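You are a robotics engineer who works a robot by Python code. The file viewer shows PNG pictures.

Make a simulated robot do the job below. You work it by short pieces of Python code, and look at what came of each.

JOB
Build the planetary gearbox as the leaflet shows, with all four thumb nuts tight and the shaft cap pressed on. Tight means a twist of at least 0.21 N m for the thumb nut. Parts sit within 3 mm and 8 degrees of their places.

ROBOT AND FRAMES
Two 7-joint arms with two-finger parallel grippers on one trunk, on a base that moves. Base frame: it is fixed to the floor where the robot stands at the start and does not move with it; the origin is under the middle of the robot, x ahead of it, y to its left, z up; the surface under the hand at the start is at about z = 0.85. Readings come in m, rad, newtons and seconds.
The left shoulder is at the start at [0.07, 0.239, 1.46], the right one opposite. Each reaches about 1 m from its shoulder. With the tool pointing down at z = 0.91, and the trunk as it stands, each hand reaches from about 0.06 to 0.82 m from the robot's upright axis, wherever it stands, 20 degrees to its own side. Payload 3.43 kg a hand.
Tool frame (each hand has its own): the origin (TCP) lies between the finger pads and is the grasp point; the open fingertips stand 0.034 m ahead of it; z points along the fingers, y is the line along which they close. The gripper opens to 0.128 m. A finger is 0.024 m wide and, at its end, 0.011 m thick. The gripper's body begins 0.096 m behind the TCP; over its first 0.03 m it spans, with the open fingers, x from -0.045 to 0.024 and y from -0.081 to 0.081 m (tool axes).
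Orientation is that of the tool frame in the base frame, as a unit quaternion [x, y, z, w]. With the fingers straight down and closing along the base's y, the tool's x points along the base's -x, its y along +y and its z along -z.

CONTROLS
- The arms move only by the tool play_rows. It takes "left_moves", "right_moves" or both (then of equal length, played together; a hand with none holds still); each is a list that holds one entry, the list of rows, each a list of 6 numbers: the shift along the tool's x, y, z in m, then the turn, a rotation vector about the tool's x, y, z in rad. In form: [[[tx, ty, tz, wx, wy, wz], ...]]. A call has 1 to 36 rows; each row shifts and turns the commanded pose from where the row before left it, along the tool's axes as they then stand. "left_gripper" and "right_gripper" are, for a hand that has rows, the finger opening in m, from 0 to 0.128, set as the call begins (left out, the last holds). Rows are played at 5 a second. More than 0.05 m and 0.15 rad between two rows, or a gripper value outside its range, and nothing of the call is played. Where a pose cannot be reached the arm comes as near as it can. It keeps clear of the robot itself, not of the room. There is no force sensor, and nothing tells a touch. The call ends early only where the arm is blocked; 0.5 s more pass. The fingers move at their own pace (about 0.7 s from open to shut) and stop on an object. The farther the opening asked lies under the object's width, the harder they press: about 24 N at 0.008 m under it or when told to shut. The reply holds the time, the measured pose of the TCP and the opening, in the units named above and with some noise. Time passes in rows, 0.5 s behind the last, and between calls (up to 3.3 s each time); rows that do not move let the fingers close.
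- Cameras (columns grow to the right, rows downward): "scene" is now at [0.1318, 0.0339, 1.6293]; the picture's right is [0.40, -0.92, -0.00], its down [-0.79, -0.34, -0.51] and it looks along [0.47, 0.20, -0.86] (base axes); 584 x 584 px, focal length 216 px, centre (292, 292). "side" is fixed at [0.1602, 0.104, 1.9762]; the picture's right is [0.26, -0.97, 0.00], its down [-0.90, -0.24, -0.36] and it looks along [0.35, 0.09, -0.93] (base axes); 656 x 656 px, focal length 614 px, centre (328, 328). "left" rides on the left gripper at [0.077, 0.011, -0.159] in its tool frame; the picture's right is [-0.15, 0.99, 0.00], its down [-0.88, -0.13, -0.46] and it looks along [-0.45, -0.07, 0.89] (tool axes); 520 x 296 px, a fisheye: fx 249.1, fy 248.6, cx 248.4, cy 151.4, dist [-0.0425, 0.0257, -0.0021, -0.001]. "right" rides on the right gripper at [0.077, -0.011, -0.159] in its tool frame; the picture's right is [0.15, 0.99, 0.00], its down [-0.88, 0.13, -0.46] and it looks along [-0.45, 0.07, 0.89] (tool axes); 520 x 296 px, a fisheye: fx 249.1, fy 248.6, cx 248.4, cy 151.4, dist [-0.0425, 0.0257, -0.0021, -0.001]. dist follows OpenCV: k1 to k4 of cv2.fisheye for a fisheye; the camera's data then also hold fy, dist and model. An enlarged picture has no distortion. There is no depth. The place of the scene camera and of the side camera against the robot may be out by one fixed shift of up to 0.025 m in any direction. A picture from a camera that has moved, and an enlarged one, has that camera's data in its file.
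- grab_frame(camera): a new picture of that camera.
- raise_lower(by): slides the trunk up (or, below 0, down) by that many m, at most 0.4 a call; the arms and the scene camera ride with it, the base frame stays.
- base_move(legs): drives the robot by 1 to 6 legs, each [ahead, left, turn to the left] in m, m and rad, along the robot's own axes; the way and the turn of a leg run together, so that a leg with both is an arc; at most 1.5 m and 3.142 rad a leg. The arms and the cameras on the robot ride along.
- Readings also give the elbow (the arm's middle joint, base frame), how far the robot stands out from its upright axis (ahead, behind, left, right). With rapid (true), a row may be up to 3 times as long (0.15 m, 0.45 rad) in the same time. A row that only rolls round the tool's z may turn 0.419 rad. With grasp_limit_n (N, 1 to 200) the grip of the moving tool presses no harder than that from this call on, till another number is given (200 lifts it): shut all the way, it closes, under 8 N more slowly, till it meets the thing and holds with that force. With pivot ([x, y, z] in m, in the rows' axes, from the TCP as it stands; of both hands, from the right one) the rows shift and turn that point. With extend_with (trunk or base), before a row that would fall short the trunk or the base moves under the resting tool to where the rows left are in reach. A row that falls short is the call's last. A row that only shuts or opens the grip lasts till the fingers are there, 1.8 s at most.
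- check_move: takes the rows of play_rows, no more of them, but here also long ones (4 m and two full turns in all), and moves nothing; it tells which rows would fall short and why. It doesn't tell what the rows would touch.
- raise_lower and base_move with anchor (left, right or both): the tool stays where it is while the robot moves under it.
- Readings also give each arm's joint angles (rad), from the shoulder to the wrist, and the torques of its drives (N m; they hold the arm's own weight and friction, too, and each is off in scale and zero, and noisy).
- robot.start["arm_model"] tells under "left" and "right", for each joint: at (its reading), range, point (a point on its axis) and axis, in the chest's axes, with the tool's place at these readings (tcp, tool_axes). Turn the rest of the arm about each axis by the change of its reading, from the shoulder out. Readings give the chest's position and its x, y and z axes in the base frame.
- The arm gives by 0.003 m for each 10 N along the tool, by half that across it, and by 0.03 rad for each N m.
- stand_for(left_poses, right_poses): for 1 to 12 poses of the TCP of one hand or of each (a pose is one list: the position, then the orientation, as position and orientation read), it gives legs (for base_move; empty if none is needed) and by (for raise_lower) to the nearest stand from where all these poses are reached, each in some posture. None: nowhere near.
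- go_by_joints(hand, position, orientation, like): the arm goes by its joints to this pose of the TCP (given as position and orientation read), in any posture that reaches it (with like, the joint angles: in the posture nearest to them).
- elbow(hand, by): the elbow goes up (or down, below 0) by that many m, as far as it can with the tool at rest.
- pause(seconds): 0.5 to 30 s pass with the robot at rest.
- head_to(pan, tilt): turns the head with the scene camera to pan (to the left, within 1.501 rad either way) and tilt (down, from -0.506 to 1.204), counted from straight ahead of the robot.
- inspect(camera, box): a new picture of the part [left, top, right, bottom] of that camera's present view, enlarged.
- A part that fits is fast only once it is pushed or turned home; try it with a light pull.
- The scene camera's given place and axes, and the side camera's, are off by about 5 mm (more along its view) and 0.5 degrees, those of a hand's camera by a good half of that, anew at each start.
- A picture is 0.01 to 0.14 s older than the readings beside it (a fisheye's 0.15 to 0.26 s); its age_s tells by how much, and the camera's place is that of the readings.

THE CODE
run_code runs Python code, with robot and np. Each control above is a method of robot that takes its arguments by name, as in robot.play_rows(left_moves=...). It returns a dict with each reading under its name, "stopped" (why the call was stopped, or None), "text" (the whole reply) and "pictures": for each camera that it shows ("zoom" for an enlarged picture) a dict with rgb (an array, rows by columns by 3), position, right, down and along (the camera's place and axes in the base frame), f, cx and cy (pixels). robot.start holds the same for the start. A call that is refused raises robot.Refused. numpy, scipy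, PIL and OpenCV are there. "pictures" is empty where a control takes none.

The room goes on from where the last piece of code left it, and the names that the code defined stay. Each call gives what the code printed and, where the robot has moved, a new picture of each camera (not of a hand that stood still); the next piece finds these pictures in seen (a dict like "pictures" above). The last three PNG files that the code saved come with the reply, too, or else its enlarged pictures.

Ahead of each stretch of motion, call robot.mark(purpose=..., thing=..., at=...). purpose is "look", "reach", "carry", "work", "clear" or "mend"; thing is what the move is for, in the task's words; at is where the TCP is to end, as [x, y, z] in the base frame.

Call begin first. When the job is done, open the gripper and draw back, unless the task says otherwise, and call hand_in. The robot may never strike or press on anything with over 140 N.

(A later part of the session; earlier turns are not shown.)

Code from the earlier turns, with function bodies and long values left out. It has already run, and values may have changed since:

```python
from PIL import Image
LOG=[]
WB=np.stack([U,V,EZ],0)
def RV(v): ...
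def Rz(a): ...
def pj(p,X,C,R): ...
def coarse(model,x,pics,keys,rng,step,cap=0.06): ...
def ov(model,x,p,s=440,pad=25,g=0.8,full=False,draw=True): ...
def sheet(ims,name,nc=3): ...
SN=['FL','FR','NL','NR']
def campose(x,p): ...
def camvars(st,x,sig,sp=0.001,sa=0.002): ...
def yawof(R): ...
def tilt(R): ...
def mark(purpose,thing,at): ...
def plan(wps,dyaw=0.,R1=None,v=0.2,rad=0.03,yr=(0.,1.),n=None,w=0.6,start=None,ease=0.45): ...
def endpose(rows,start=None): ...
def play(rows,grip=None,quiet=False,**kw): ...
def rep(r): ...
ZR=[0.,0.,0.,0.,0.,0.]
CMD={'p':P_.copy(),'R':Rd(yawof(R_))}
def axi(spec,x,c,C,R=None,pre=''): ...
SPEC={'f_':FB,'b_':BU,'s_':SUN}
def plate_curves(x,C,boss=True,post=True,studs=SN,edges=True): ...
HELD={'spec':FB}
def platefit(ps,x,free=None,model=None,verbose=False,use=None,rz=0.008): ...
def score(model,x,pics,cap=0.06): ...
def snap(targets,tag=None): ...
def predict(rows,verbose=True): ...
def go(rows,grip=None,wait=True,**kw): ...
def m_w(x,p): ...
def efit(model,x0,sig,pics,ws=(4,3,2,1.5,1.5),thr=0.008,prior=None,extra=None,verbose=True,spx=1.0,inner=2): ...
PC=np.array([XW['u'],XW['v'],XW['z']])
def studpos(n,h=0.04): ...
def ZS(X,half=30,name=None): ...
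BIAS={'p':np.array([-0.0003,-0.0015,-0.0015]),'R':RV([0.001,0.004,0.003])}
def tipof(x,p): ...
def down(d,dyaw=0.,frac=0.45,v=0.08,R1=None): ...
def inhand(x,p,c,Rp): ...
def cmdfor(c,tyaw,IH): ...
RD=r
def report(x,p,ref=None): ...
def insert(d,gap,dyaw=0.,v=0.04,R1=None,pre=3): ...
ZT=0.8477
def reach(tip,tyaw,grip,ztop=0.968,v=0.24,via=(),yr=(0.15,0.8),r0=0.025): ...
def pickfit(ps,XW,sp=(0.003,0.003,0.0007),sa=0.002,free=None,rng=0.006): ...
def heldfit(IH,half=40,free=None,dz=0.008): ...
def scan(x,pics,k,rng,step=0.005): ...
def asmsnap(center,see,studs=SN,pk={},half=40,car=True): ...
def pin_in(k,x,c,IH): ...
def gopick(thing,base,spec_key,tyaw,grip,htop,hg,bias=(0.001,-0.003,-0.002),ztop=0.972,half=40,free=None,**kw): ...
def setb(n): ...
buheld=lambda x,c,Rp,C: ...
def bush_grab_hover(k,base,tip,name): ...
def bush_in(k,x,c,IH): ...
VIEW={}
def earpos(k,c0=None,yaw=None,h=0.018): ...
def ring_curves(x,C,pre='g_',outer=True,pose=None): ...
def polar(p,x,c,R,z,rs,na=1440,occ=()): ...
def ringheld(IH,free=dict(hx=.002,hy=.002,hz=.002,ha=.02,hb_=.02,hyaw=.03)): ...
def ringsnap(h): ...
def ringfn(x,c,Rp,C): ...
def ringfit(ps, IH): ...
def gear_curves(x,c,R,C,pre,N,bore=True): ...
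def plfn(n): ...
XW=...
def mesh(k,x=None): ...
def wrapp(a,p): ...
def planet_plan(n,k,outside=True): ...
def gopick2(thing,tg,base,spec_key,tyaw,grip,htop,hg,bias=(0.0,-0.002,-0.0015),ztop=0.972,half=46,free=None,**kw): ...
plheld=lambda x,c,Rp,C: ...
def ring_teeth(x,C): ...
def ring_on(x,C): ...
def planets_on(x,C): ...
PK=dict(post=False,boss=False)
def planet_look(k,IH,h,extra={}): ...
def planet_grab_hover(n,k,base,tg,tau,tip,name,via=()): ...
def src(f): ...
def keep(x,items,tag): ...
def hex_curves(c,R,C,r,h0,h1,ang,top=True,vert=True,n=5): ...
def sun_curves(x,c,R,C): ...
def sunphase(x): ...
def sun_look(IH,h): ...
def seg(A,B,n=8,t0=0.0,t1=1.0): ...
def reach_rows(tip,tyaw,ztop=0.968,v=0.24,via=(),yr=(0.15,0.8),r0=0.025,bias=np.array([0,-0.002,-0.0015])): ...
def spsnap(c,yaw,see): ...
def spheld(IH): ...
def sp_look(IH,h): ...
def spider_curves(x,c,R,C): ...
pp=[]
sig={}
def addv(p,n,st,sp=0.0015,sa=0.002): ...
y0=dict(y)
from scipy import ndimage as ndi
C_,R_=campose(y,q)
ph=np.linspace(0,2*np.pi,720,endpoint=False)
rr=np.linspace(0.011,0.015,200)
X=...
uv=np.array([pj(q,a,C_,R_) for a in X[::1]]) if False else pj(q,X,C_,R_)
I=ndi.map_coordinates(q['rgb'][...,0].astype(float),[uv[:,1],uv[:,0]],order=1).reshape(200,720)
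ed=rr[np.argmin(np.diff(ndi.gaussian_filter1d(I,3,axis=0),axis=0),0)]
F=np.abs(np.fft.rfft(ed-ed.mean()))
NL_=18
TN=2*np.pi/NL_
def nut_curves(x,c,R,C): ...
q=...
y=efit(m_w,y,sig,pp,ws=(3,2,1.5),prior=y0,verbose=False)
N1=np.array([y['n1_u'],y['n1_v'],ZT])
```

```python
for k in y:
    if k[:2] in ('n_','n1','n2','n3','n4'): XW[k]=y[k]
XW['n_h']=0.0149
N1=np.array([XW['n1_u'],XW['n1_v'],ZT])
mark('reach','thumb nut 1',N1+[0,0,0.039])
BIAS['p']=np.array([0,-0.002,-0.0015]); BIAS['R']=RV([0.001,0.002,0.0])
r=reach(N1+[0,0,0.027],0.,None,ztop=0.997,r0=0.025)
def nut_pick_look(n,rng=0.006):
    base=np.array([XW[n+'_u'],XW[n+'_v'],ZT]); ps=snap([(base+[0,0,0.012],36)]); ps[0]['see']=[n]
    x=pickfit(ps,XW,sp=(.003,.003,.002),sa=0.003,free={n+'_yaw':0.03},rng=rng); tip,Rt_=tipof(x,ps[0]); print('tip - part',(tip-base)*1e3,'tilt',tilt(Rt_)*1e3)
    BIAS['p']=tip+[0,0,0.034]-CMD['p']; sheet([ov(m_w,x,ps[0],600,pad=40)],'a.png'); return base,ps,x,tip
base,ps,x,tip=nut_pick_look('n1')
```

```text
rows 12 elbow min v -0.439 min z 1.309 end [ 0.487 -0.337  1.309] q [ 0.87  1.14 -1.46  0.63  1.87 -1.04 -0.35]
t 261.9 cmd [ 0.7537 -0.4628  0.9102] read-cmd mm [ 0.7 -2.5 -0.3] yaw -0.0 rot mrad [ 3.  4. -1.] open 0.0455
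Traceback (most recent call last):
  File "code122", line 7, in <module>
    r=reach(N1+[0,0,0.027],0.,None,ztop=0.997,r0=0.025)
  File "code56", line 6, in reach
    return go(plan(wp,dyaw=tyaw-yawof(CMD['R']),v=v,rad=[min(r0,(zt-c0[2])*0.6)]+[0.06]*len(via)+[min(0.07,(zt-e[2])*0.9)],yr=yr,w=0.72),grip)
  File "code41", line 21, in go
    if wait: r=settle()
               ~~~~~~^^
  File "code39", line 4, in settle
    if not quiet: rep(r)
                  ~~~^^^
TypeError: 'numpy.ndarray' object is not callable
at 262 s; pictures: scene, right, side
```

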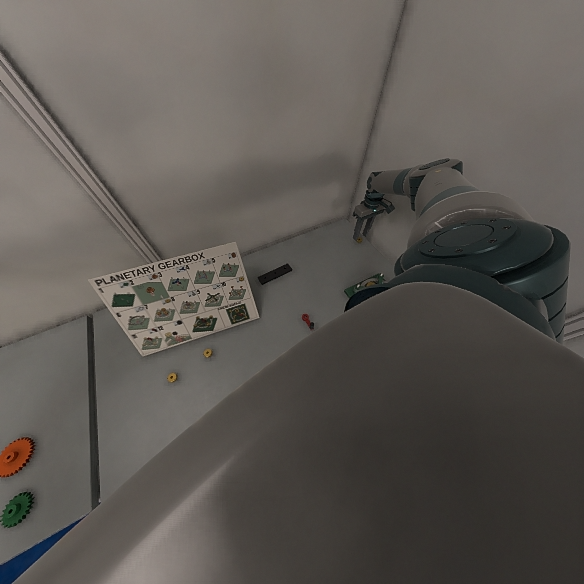

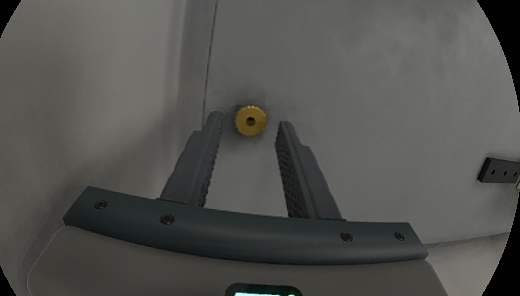

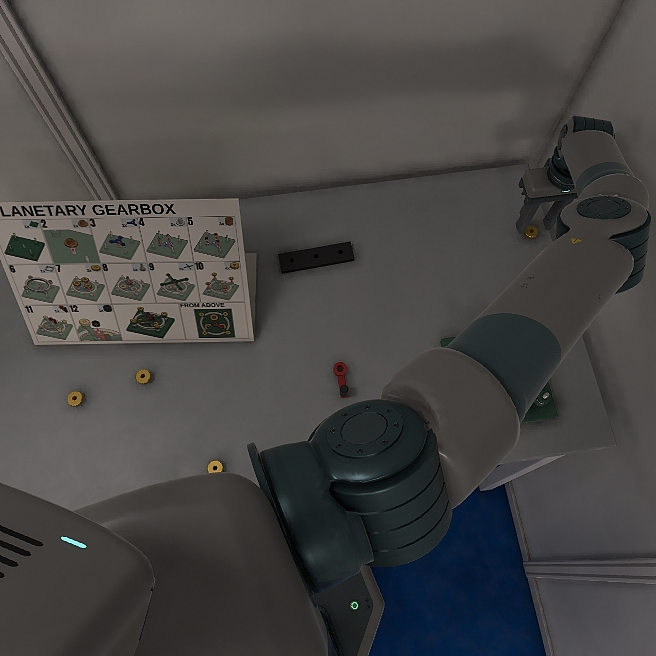

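```python
uv=lambda p: WB@np.asarray(p,float)
rep(RD)
def nut_pick_look(n,rng=0.006):
    base=np.array([XW[n+'_u'],XW[n+'_v'],ZT]); ps=snap([(base+[0,0,0.012],36)]); ps[0]['see']=[n]
    x=pickfit(ps,XW,sp=(.003,.003,.002),sa=0.003,free={n+'_yaw':0.03},rng=rng); tip,Rt_=tipof(x,ps[0]); print('tip - part',(tip-base)*1e3,'tilt',tilt(Rt_)*1e3)
    BIAS['p']=tip+[0,0,0.034]-CMD['p']; sheet([ov(m_w,x,ps[0],600,pad=40)],'a.png'); assert score(m_w,x,ps)>0.6; return base,ps,x,tip
def nut_grab(n,base,tip,k=0.8,grip=0.038):
    d=base+[0,0,0.0048]-tip; d[:2]*=k
    r=go(down(d),grip=grip)
    base,ps,x,tip=nut_pick_look(n,0.003); assert np.linalg.norm((tip-base)[:2])<0.002 and 0.003<(tip-base)[2]<0.0065
    IH=inhand(x,ps[0],base,Rz(x[n+'_yaw'])); IH['hy']=0.; HELD['fn']=nut_curves
    r=play([ZR],grip=0.0,grasp_limit_n=7)
    IH,b=heldfit(IH,half=36,free=dict(hx=.002,hy=.002,hz=.0007,ha=.005,hb_=.006,hyaw=.04),dz=0.012); sheet([b],'b.png'); assert 0.026<RD['right_opening']<0.029
    return IH
base,ps,x,tip=nut_pick_look('n1')
IH=nut_grab('n1',base,tip)
```

```text
t 261.9 cmd [ 0.7537 -0.4628  0.9102] read-cmd mm [ 0.7 -2.5 -0.3] yaw -0.0 rot mrad [ 3.  4. -1.] open 0.0455
   elbow [ 0.485 -0.338  1.31 ] chest z 1.4393 q [0.874, 1.154, -1.461, 0.644, 1.861, -1.038, -0.344] tau [14.81, 18.88, 5.88, -1.91, -0.03, -0.1, -0.11]
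fit n 167 rms 0.31 score 0.93 cam [2.6, -0.3, -0.1, 0.1, -0.8, -0.1] n1_yaw=16.66
tip - part [ 2.6688 -0.2704 26.9872] tilt [1.1144 1.1739]
rows 3 elbow min v -0.337 min z 1.292 end [ 0.491 -0.326  1.292] q [ 0.84  1.1  -1.45  0.55  1.89 -1.02 -0.4 ]
t 263.5 cmd [ 0.7515 -0.4625  0.888 ] read-cmd mm [ 0.1 -1.5  1.9] yaw -0.0 rot mrad [ 0.  2. -1.] open 0.0385
   elbow [ 0.487 -0.328  1.296] chest z 1.4393 q [0.833, 1.114, -1.443, 0.585, 1.88, -1.014, -0.379] tau [14.82, 19.02, 5.46, -1.82, -0.07, -0.09, -0.04]
fit n 164 rms 0.29 score 0.98 cam [-1.4, 0.5, 0.6, -0.0, -0.5, 0.0] n1_yaw=16.77
tip - part [-0.8241  0.4839  5.4625] tilt [0.991  1.5465]
t 264.7 cmd [ 0.7515 -0.4625  0.888 ] read-cmd mm [ 1.1 -2.5 -0.3] yaw -0.0 rot mrad [ 1.  6. -1.] open 0.0271
   elbow [ 0.488 -0.322  1.294] chest z 1.4393 q [0.834, 1.105, -1.44, 0.564, 1.883, -1.023, -0.391] tau [14.27, 19.21, 5.63, -2.48, 0.07, -0.1, -0.13]
n 152 rms 0.29 hx=-0.12(0.14) hy=-0.04(0.06) hz=38.97(0.23) ha=1.17(3.64) hb_=-3.58(4.03) hyaw=17.84(2.94)
score 0.98
at 265 s; pictures: scene, right, side, a.png, b.png
```

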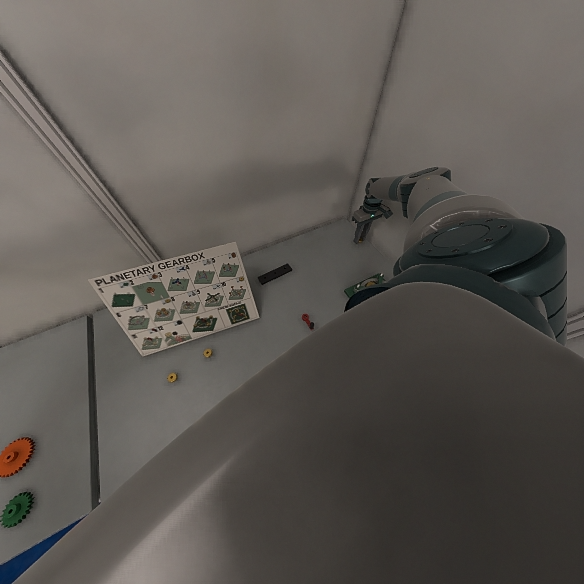

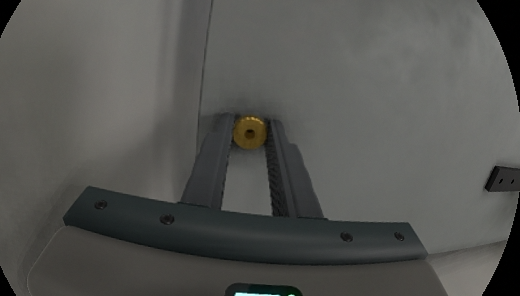

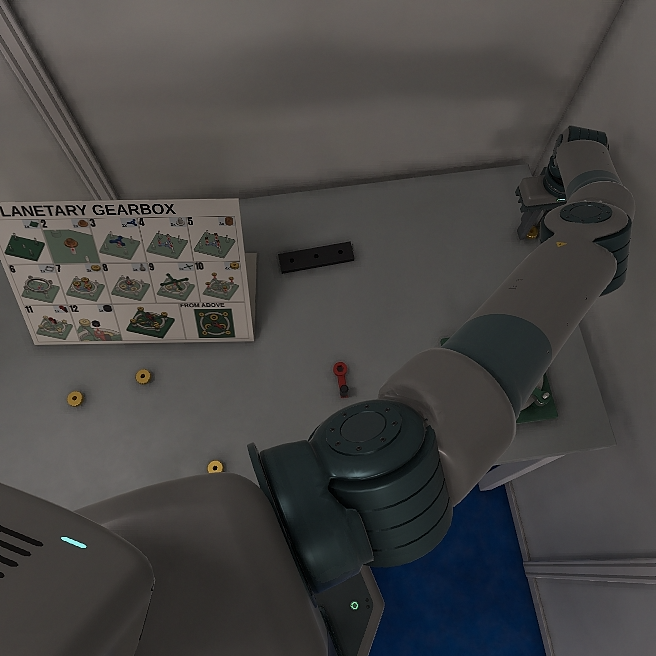

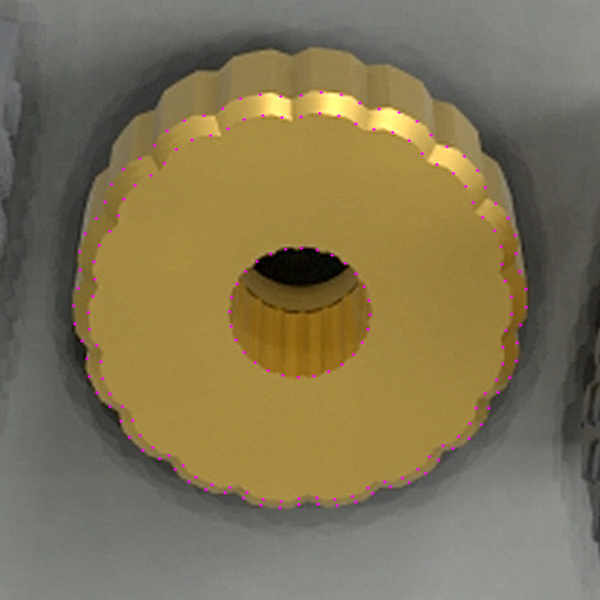

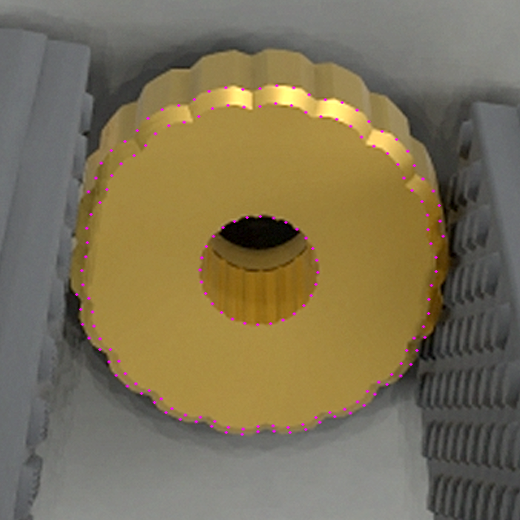

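```python
def carry_rows(c,tyaw,IH,zc=0.932,v=0.22,via=(),up=0.025,yr=(0.1,0.88),straight=0.01,cy=None):
    e=cmdfor(c,tyaw,IH); c0=CMD['p']; zt=max(zc+IH['hz']+0.004,e[2]+up)
    wp=[[c0[0],c0[1],zt]]+[[a[0],a[1],zt] for a in via]+[[e[0],e[1],zt],e]
    rad=[min(0.06,zt-c0[2]-straight)]+[0.06]*len(via)+[min(0.03,(zt-e[2])*0.55)]
    return plan(wp,dyaw=tyaw-(yawof(CMD['R']) if cy is None else cy),v=v,rad=rad,yr=yr,w=0.72)
def wallgap(rows):
    pts=np.array([[0.1,-0.011,-0.16],[0.09,0.012,-0.16],[0.09,-0.034,-0.16],[-0.045,0.07,-0.1],[-0.045,-0.07,-0.1],[0.024,0.07,-0.1],[0.024,-0.07,-0.1]]); m=[]
    for i in range(1,len(rows)+1):
        p_,R_=endpose(rows[:i]); m.append((p_+pts@R_.T)[:,1].min())
    return min(m)+0.56
BIAS['p']=np.array([0.001,-0.003,-0.002]); BIAS['R']=RV([0.001,0.0,0.0])
for yw in (160,170,180):
    rows=carry_rows(studpos('FR',0.057+0.006),np.radians(yw),IH,zc=0.935,via=[(0.68,-0.39)]); predict(rows); print(yw,'wall gap %.3f'%wallgap(rows),robot.check_move(right_moves=[rows[:36]])['text'][:300])
```

```text
rows 29 elbow min v -0.437 min z 1.296 end [ 0.308 -0.436  1.47 ] q [ 0.78  1.76 -1.68  1.86  1.43 -0.68 -2.38]
160 wall gap 0.025 every row is in reach
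rows 31 elbow min v -0.437 min z 1.296 end [ 0.308 -0.436  1.471] q [ 0.78  1.76 -1.68  1.86  1.44 -0.68 -2.55]
170 wall gap 0.024 every row is in reach
rows 33 elbow min v -0.437 min z 1.296 end [ 0.309 -0.436  1.471] q [ 0.78  1.76 -1.67  1.86  1.44 -0.68 -2.73]
180 wall gap 0.024 every row is in reach
at 265 s; pictures: scene, side
```

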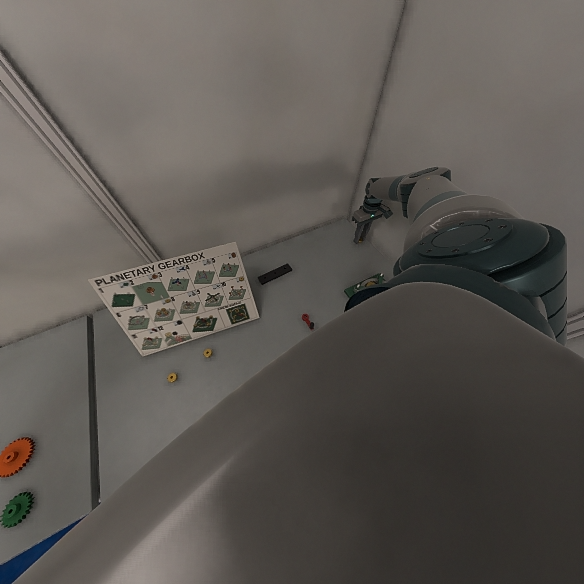

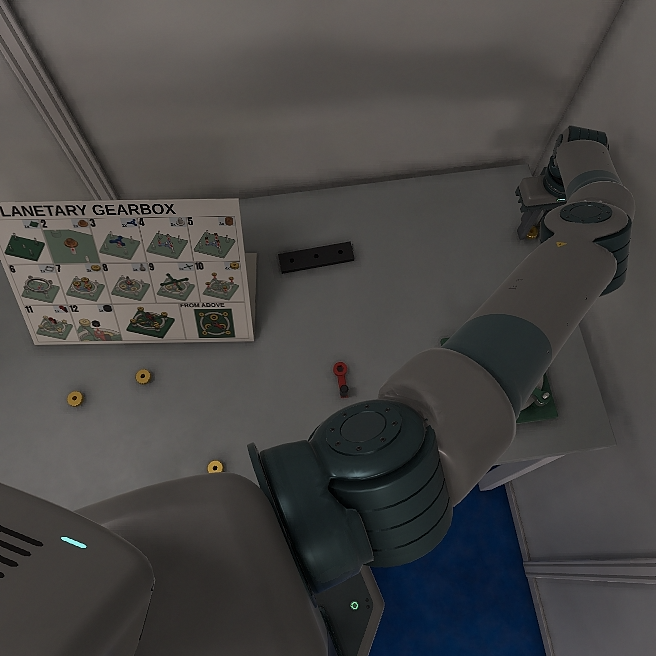

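```python
XW.update(k_u=PC[0],k_v=PC[1],k_z=PC[2]+0.0334,k_yaw=XW['yaw'],k_a=0.,k_b=0.)
NUTS=[]   # nuts that are on
def nut_look(IH,stud,h,hf=None,show=True):
    S=studpos(stud,0.)
    ps=snap([(S+[0,0,h+0.008],36),(PC+[0,0,0.02],66),(S+[0,0,0.02],70)]+[(studpos(n,0.035),40) for n in SN if n!=stud])
    for p in ps: p['see']=['P','G','L','S','K','H']+NUTS; p['pk']=PK
    x=platefit(ps[1:],dict(XW,**IH),None,model=m_w,rz=0.002,use=ps[1:]); st=ps[0]['stop']; sig={}; pr=dict(x); camvars(st,pr,sig,0.004,0.005)
    x=coarse(m_w,x,ps[:1],['hx','hy'],[.001,.001],[.0002,.0002]); x=scan(x,ps[:1],'hyaw',TN/2,0.01); pr['hyaw']=x['hyaw']
    free=dict(hf or dict(hx=.001,hy=.0005,hz=.0007,ha=.01,hb_=.015),hyaw=.03,k_u=.0002,k_v=.0002,k_yaw=.002,g_u=.0002,g_v=.0002,g_yaw=.002,s_yaw=.02,c_yaw=.005,la0=.02,la1=.02,la2=.02)
    sig.update(free); x=efit(m_w,x,sig,ps,ws=(3,2,1.5),prior=pr,verbose=False)
    print('  all: n',x['_n'],'rms %.2f'%x['_rms'],'score %.2f'%score(m_w,x,ps),' '.join('%s=%.2f'%(k,x[k]*1e3) for k in list(free)[:6]))
    c,Rp,t_,Rt_=report(x,ps[0],S+[0,0,0.0414])
    if show: sheet([ov(m_w,x,p,500,full=True) for p in ps[:3]],'a.png')
    return ps,x,c,Rp,t_,Rt_
mark('carry','thumb nut 1',studpos('FR',0.048)+[0,0,IH['hz']])
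rows=carry_rows(studpos('FR',0.057+0.006),np.radians(178),IH,zc=0.935,via=[(0.68,-0.385)],yr=(0.14,0.92)); print(wallgap(rows))
r=go(rows,grasp_limit_n=14); YAW=np.radians(178)
ps,x,c,Rp,t_,Rt_=nut_look(IH,'FR',0.063)
```

```text
0.026196264171888695
rows 32 elbow min v -0.437 min z 1.296 end [ 0.308 -0.436  1.47 ] q [ 0.78  1.76 -1.68  1.86  1.43 -0.68 -2.69]
t 272.2 cmd [ 0.5163 -0.377   0.9692] read-cmd mm [ 0.3 -0.9 -0.2] yaw 178.0 rot mrad [-0. -0. -5.] open 0.0268
   elbow [ 0.31  -0.435  1.471] chest z 1.4374 q [0.782, 1.759, -1.674, 1.862, 1.424, -0.686, -2.677] tau [3.5, 19.32, 7.34, 0.48, -0.07, -0.04, -0.04]
fit n 2190 rms 0.55 scores [0.863, 0.861, 0.861] cam [2.8, -0.2, 0.1, 7.8, 7.3, -1.2] 
  all: n 2642 rms 0.48 score 0.92 hx=-0.21 hy=-0.06 hz=39.28 ha=2.27 hb_=-5.19 hyaw=18.31
s165 tool yaw 177.85 tilt [ 0.7 -0. ] | part - ref mm [ 0.03  1.94 22.15] part axis [ 5.1 -3.1] part yaw 178.90 | tcp-cmd [ 1.1 -1.1 -1.1]
at 272 s; pictures: scene, right, side, a.png
```

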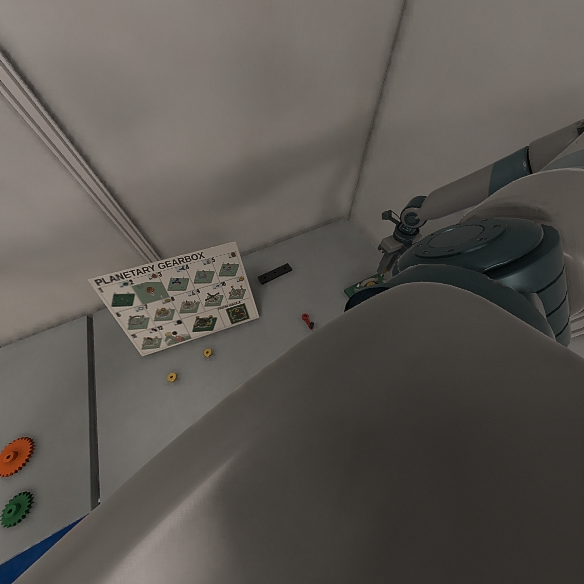

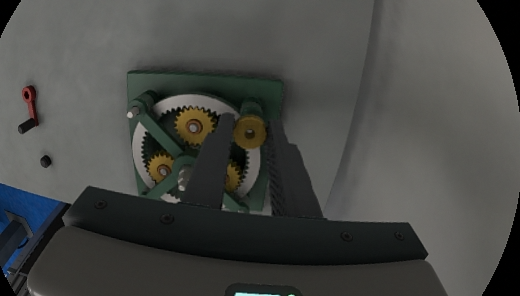

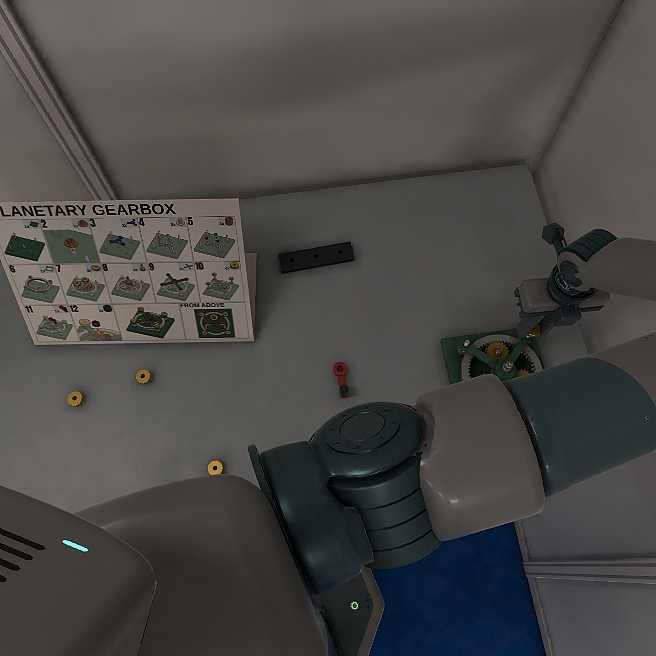

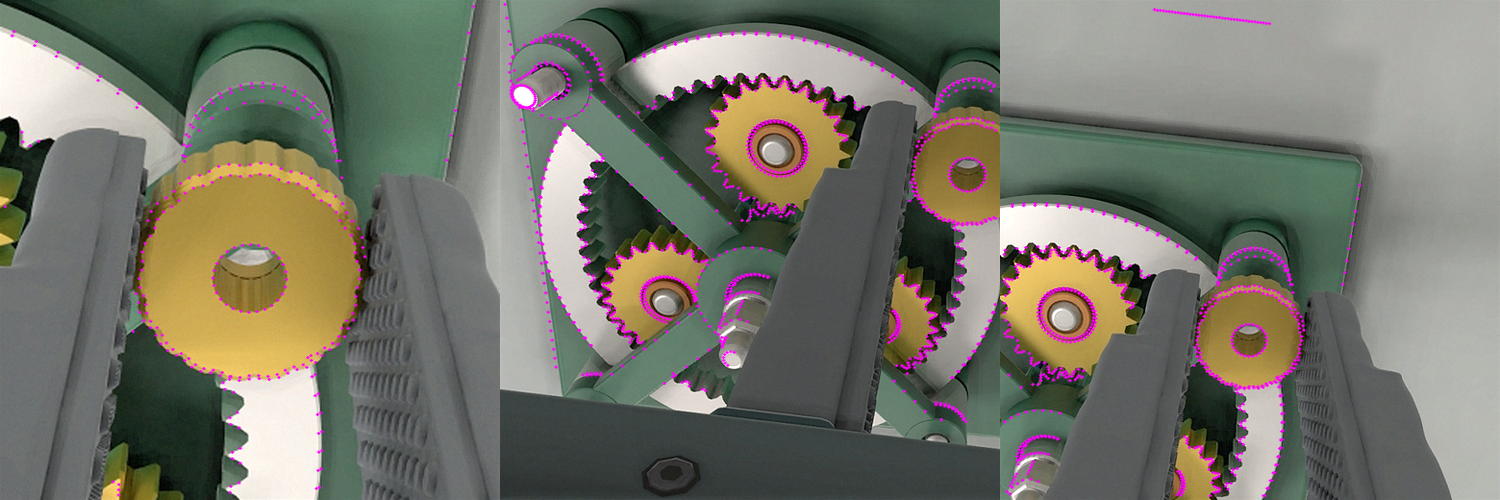

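```python
C_,R_=campose(x,ps[0])
cs,occ=plate_curves(x,C_,**PK)
for P,T in cs: print(len(P),((P.min(0)-PC)*1e3).round(0),((P.max(0)-PC)*1e3).round(0))
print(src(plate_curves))
```

```text
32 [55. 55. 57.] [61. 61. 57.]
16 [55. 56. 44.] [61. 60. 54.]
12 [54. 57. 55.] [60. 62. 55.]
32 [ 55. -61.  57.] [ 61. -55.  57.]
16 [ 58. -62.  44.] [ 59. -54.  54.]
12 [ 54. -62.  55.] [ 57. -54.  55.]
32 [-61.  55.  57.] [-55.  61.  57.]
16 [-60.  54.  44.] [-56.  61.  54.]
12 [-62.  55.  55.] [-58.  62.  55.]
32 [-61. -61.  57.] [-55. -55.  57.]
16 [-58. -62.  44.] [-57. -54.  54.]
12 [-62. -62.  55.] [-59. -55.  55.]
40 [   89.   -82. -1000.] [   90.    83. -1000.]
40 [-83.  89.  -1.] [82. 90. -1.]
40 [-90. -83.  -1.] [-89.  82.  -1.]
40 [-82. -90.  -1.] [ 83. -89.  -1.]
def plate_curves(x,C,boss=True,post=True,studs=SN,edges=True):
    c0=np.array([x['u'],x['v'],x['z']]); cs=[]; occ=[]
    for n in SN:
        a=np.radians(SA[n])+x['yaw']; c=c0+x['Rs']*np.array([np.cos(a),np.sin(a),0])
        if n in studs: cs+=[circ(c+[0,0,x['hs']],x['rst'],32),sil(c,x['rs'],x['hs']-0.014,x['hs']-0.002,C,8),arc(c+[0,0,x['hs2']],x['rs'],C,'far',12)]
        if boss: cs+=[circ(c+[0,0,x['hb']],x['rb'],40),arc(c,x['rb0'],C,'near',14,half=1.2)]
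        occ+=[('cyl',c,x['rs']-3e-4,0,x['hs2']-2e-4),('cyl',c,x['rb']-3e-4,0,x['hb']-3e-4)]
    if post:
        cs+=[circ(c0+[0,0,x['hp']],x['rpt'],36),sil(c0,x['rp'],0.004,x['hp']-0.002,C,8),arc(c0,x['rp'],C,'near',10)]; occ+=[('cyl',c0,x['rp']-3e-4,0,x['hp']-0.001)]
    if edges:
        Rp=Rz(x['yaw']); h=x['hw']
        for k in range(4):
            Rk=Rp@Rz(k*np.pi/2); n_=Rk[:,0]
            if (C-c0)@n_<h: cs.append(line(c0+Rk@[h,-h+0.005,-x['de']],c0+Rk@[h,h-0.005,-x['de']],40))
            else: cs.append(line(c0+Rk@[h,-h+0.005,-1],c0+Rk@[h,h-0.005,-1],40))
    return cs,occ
at 272 s; pictures: none, as the robot has not moved
```

```python
IH={k:x[k] for k in IH}
r=go(insert(np.array([0.0,-0.0017,-0.0122]),0.0045,v=0.012))
ps,x,c,Rp,t_,Rt_=nut_look(IH,'FR',0.051)
```

```text
rows 7 elbow min v -0.436 min z 1.462 end [ 0.313 -0.436  1.462] q [ 0.77  1.74 -1.69  1.84  1.42 -0.66 -2.68]
t 274.5 cmd [ 0.5163 -0.3787  0.957 ] read-cmd mm [ 0.6 -0.7  0. ] yaw 178.0 rot mrad [-0. -0. -5.] open 0.0268
   elbow [ 0.312 -0.434  1.461] chest z 1.4374 q [0.77, 1.737, -1.689, 1.834, 1.422, -0.658, -2.677] tau [3.32, 19.27, 7.19, 0.15, 0.03, -0.04, -0.11]
fit n 1937 rms 0.55 scores [0.884, 0.881, 0.875] cam [2.8, 0.3, -0.2, 1.8, 10.9, -5.6] 
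  all: n 2404 rms 0.45 score 0.93 hx=-0.18 hy=-0.04 hz=39.21 ha=1.13 hb_=-3.93 hyaw=18.83
s167 tool yaw 177.64 tilt [ 1.4 -2.3] | part - ref mm [-0.36 -0.46  9.86] part axis [ 1.6 -2.7] part yaw 178.72 | tcp-cmd [ 0.6 -1.8 -1.3]
at 275 s; pictures: scene, right, side, a.png
```

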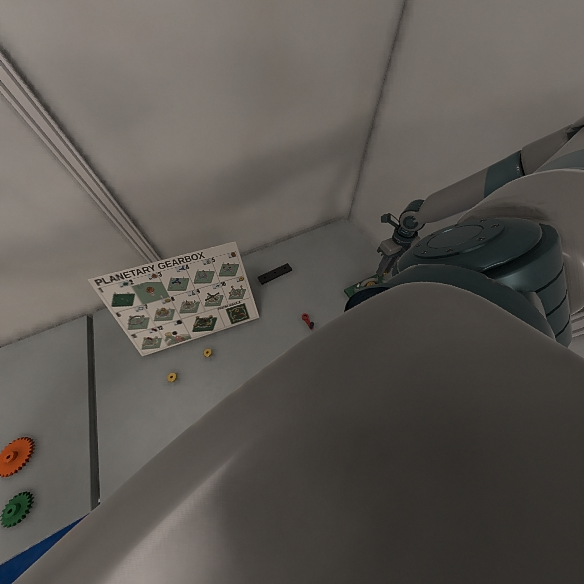

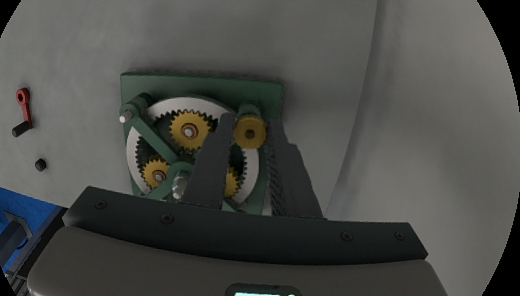

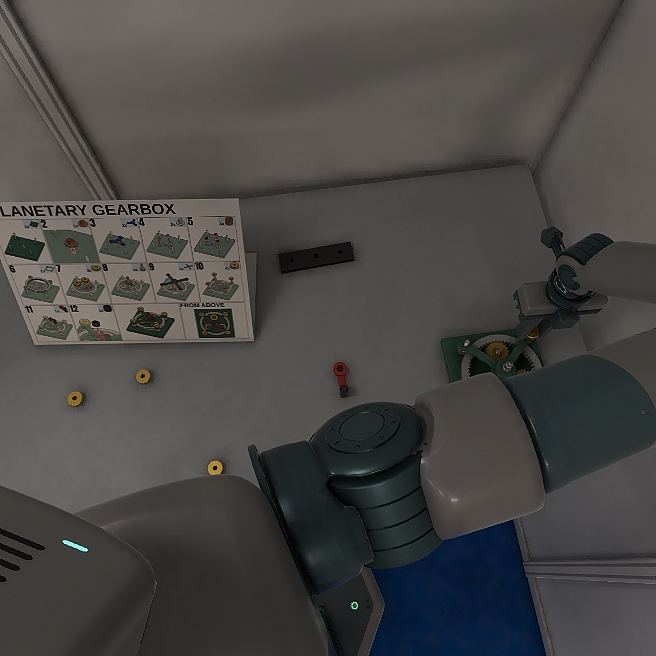

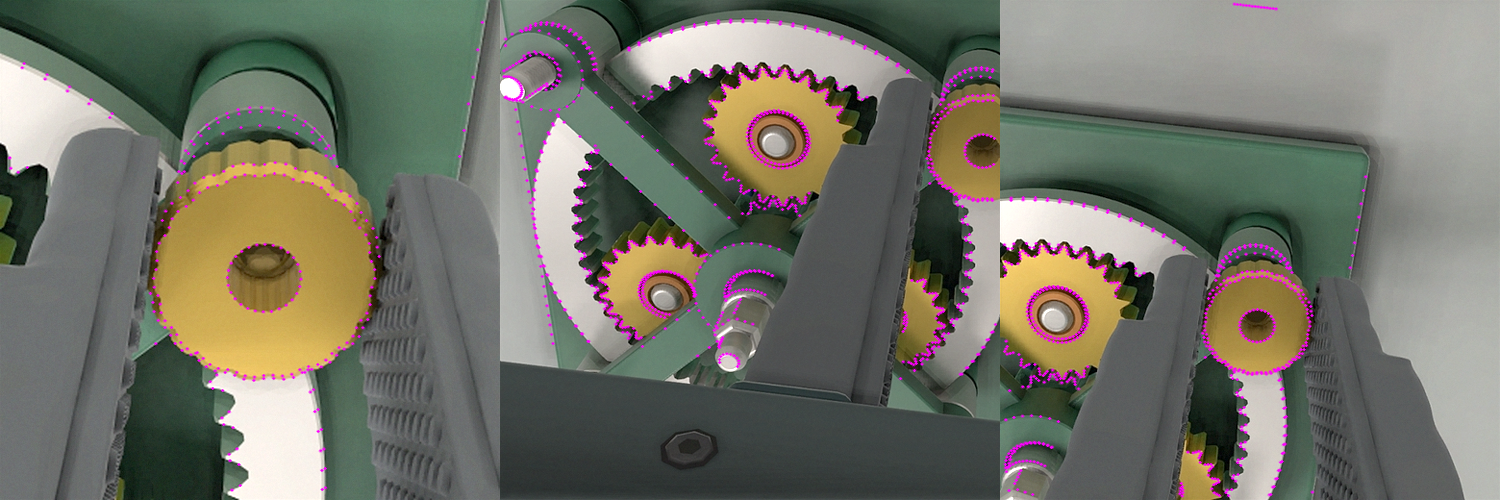

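```python
IH={k:x[k] for k in IH}
r=go(plan([CMD['p']+[0.0002,0.0003,-0.006]],n=4,ease=0.2))
ps,x,c,Rp,t_,Rt_=nut_look(IH,'FR',0.046)
```

```text
rows 4 elbow min v -0.436 min z 1.458 end [ 0.317 -0.435  1.458] q [ 0.77  1.73 -1.7   1.82  1.42 -0.65 -2.67]
t 276.0 cmd [ 0.5165 -0.3784  0.951 ] read-cmd mm [-0.8 -1.   0.7] yaw 178.0 rot mrad [-0. -0. -5.] open 0.0267
   elbow [ 0.319 -0.436  1.462] chest z 1.4375 q [0.764, 1.728, -1.695, 1.826, 1.421, -0.648, -2.676] tau [3.36, 19.75, 7.0, 0.17, -0.32, 0.09, -0.07]
fit n 1909 rms 0.53 scores [0.871, 0.867, 0.861] cam [-1.8, 0.1, 3.5, 2.0, -11.2, -5.5] 
  all: n 2259 rms 0.47 score 0.92 hx=-0.37 hy=-0.04 hz=39.68 ha=-1.23 hb_=-3.58 hyaw=8.85
s169 tool yaw 177.80 tilt [ 4.8 -4.4] | part - ref mm [ 0.   -0.11  4.65] part axis [-0.8 -3.7] part yaw 178.31 | tcp-cmd [ 0.9 -1.9 -0. ]
at 276 s; pictures: scene, right, side, a.png
```

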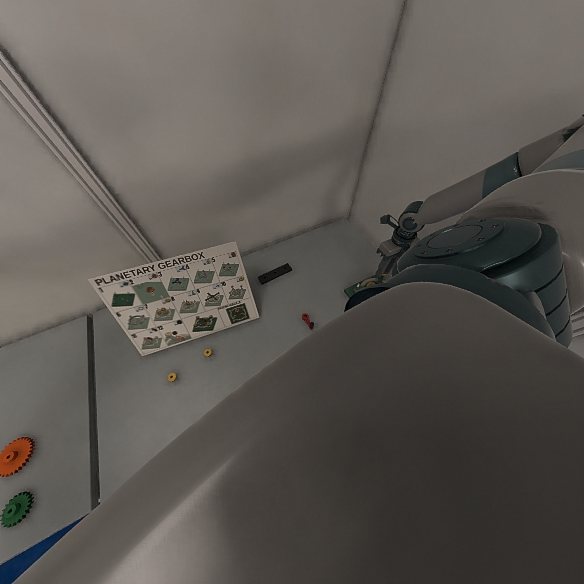

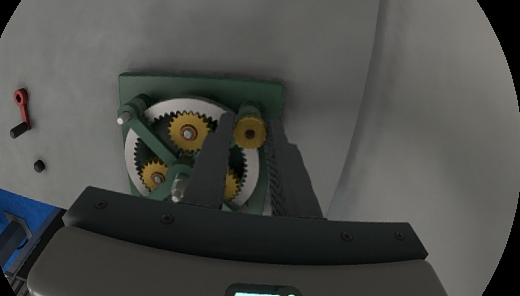

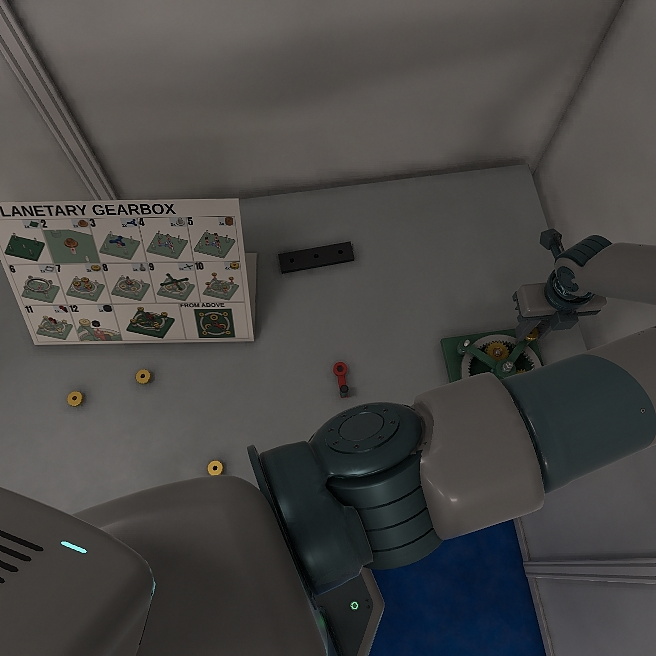

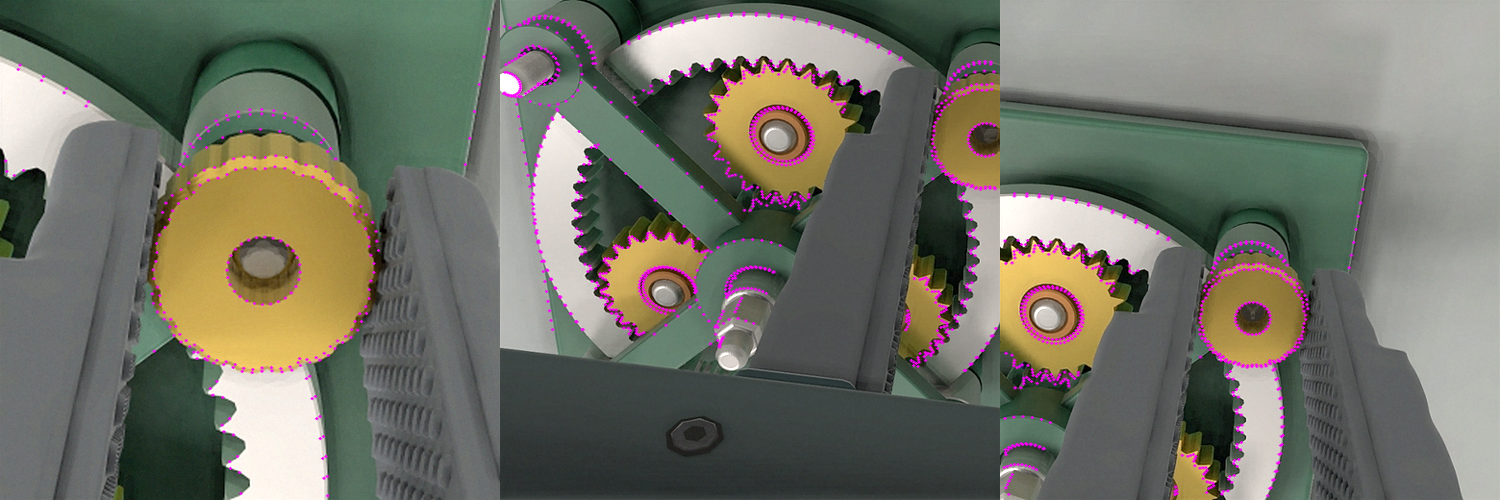

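```python
def multi(ps,x0,free,inits,sp=0.003,sa=0.005,ws=(5,3,2,1.5)):
    st=ps[0]['stop']; sig={}; pr=dict(x0); camvars(st,pr,sig,sp,sa); sig.update(free); out=[]
    for ini in inits:
        y=dict(pr); y.update({st+'_'+a:v for a,v in zip('xyzabc',ini)})
        y=coarse(m_w,y,ps,[st+'_x',st+'_y'],[.003,.003],[.0003,.0003])
        y=efit(m_w,y,sig,ps,ws=ws,prior=pr,verbose=False); out.append((score(m_w,y,ps)*1.0-0.3*y['_rms'],y))
    out.sort(key=lambda a:-a[0]); print('  multi',[(round(a[0],3),round(a[1][st+'_z']*1e3,1)) for a in out]); return out[0][1]
def nut_look(IH,stud,h,hf=None,show=True,ps=None):
    S=studpos(stud,0.)
    if ps is None: ps=snap([(S+[0,0,h+0.008],36),(PC+[0,0,0.02],66),(S+[0,0,0.02],70)]+[(studpos(n,0.035),40) for n in SN if n!=stud])
    for p in ps: p['see']=['P','G','L','S','K','H']+NUTS; p['pk']=PK
    x=dict(XW,**IH); q=dict(ps[0]); q['see']=['H']
    x=coarse(m_w,x,[q],['hx','hy'],[.001,.001],[.0002,.0002]); x=scan(x,[q],'hyaw',TN/2,0.01)
    free=dict(hf or dict(hx=.001,hy=.0005,hz=.0005,ha=.01,hb_=.015),hyaw=.03,k_u=.0002,k_v=.0002,k_yaw=.002,g_u=.0002,g_v=.0002,g_yaw=.002,s_yaw=.02,c_yaw=.005,la0=.02,la1=.02,la2=.02)
    x=multi(ps,x,free,[(0,0,z,0,0,0) for z in (-0.0015,0,0.0015,0.003)])
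    print('  all: n',x['_n'],'rms %.2f'%x['_rms'],'score %.2f'%score(m_w,x,ps),' '.join('%s=%.2f'%(k,x[k]*1e3) for k in list(free)[:6]))
    c,Rp,t_,Rt_=report(x,ps[0],S+[0,0,0.0414])
    if show: sheet([ov(m_w,x,p,600,full=True) for p in ps[:2]],'a.png')
    return ps,x,c,Rp,t_,Rt_
ps,x,c,Rp,t_,Rt_=nut_look(IH,'FR',0.046,ps=ps)
```

```text
multi [(0.802, 2.1), (0.802, 2.1), (0.802, 2.0), (0.778, 1.4)]
  all: n 2310 rms 0.45 score 0.94 hx=-0.33 hy=-0.05 hz=39.63 ha=-1.13 hb_=-2.70 hyaw=8.84
s169 tool yaw 177.69 tilt [ 1.3 -2.4] | part - ref mm [-0.69 -0.19  4.67] part axis [ 0.4 -0.3] part yaw 178.20 | tcp-cmd [ 0.2 -1.8 -0.1]
at 276 s; pictures: a.png
```

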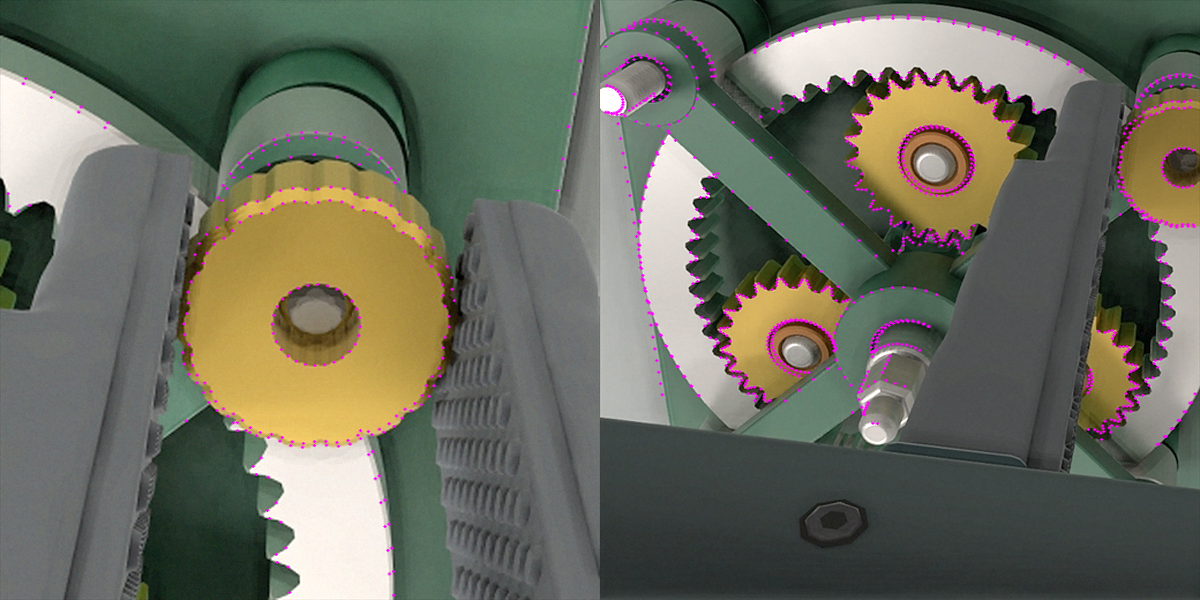

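```python
def roll_rows(a,w=0.38):
    n=max(2,int(np.ceil(abs(a)/w+0.8))); s=np.ones(n); 
    if n>3: s[0]=s[-1]=0.6
    s=s/s.sum()*a; assert np.abs(s).max()<0.419
    return [[0,0,0,0,0,float(b)] for b in s]
def tau7(n=12):
    v=[robot.grab_frame(camera='right')['right_drive torques' if 'right_drive torques' in RD else TK][6] for i in range(n)]; return np.mean(v),np.std(v)
TK=[k for k in RD if 'right' in k and 'torq' in k][0]; print(TK,tau7())
mark('work','thumb nut 1',CMD['p']+[0,0,-0.004])
IH={k:x[k] for k in IH}
r=go(roll_rows(np.pi,0.33)); print(tau7())
ps,x,c,Rp,t_,Rt_=nut_look(IH,'FR',0.045)
```

```text
Traceback (most recent call last):
  File "code131", line 8, in <module>
    TK=[k for k in RD if 'right' in k and 'torq' in k][0]; print(TK,tau7())
                                                                    ~~~~^^
  File "code131", line 7, in tau7
    v=[robot.grab_frame(camera='right')['right_drive torques' if 'right_drive torques' in RD else TK][6] for i in range(n)]; return np.mean(v),np.std(v)
       ~~~~~~~~~~~~~~~~~~~~~~~~~~~~~~~~^^^^^^^^^^^^^^^^^^^^^^^^^^^^^^^^^^^^^^^^^^^^^^^^^^^^^^^^^^^^^^
KeyError: 'right_joint torques'
at 276 s; pictures: none, as the robot has not moved
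```

```python
g=robot.grab_frame(camera='right'); print(g.keys()); print(g['text'][:600])
print(RD.keys()); print(RD['text'][:1800])
```

```text
dict_keys(['stopped', 'text', 'taken', 'pictures'])
taken
dict_keys(['stopped', 'text', 'time_s', 'left_position', 'left_orientation', 'left_opening', 'left_joint angles', 'left_joint torques', 'left_elbow', 'right_position', 'right_orientation', 'right_opening', 'right_joint angles', 'right_joint torques', 'right_elbow', 'trunk travel left (down, up)', 'robot x, y, heading', 'stands out', 'chest position', 'chest axes', 'head pan, tilt', 'pictures'])
time_s: 276.0
left_position: [0.2726, 0.8765, 1.3473]
left_orientation: [-0.326, 0.945, -0.001, -0.001]
left_opening: 0.1281
left_joint angles: [1.609, 0.906, -1.22, 1.689, 1.644, -1.944, 0.803]
left_joint torques: [22.36, -2.15, 8.11, -0.94, 0.08, 0.15, -0.09]
left_elbow: [-0.0453, 0.8843, 1.4604]
right_position: [0.6234, -0.1461, 0.9517]
right_orientation: [0.984, 0.181, 0.0, 0.0]
right_opening: 0.0267
right_joint angles: [0.764, 1.728, -1.695, 1.826, 1.421, -0.648, -2.676]
right_joint torques: [3.36, 19.75, 7.0, 0.17, -0.32, 0.09, -0.07]
right_elbow: [0.4643, -0.2756, 1.4619]
trunk travel left (down, up): [-0.92, 0.02]
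robot x, y, heading: [0.0184, 0.2268, 0.666]
stands out: [0.659, 0.299, 0.639, 0.742]
chest position: [0.0198, 0.2282, 1.4375]
chest axes: [[0.7877, 0.616, -0.0025], [-0.616, 0.7877, 0.0005], [0.0023, 0.0011, 1.0]]
head pan, tilt: [-0.75, 1.002]
at 276 s; pictures: none, as the robot has not moved
```

```python
def tau7(n=2): return [l['right_joint torques'][6] for l in LOG[-n:]]
mark('work','thumb nut 1',CMD['p']+[0,0,-0.004])
IH={k:x[k] for k in IH}
r=go(roll_rows(np.pi,0.33)); print(tau7())
ps,x,c,Rp,t_,Rt_=nut_look(IH,'FR',0.045)
```

```text
rows 11 elbow min v -0.436 min z 1.456 end [ 0.311 -0.436  1.456] q [ 0.85  1.73 -1.77  1.83  1.41 -0.67  0.46]
t 279.4 cmd [ 0.5165 -0.3784  0.951 ] read-cmd mm [-0.9 -1.1  0.5] yaw -2.0 rot mrad [-0. -0.  1.] open 0.0267
   elbow [ 0.316 -0.432  1.46 ] chest z 1.4379 q [0.843, 1.728, -1.763, 1.827, 1.405, -0.66, 0.464] tau [2.51, 18.18, 5.68, 1.31, 0.36, -0.42, -0.12]
[-0.04, -0.12]
  multi [(0.784, 0.7), (0.782, 0.6), (0.781, 0.5), (0.78, 0.5)]
  all: n 2934 rms 0.48 score 0.93 hx=-0.30 hy=-0.03 hz=39.66 ha=-1.83 hb_=0.40 hyaw=9.99
s171 tool yaw -1.83 tilt [ 3.4 -0.7] | part - ref mm [0.5  0.02 3.45] part axis [-0.4 -5.2] part yaw -1.26 | tcp-cmd [ 0.9 -1.6 -1.3]
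at 279 s; pictures: scene, right, side, a.png
```

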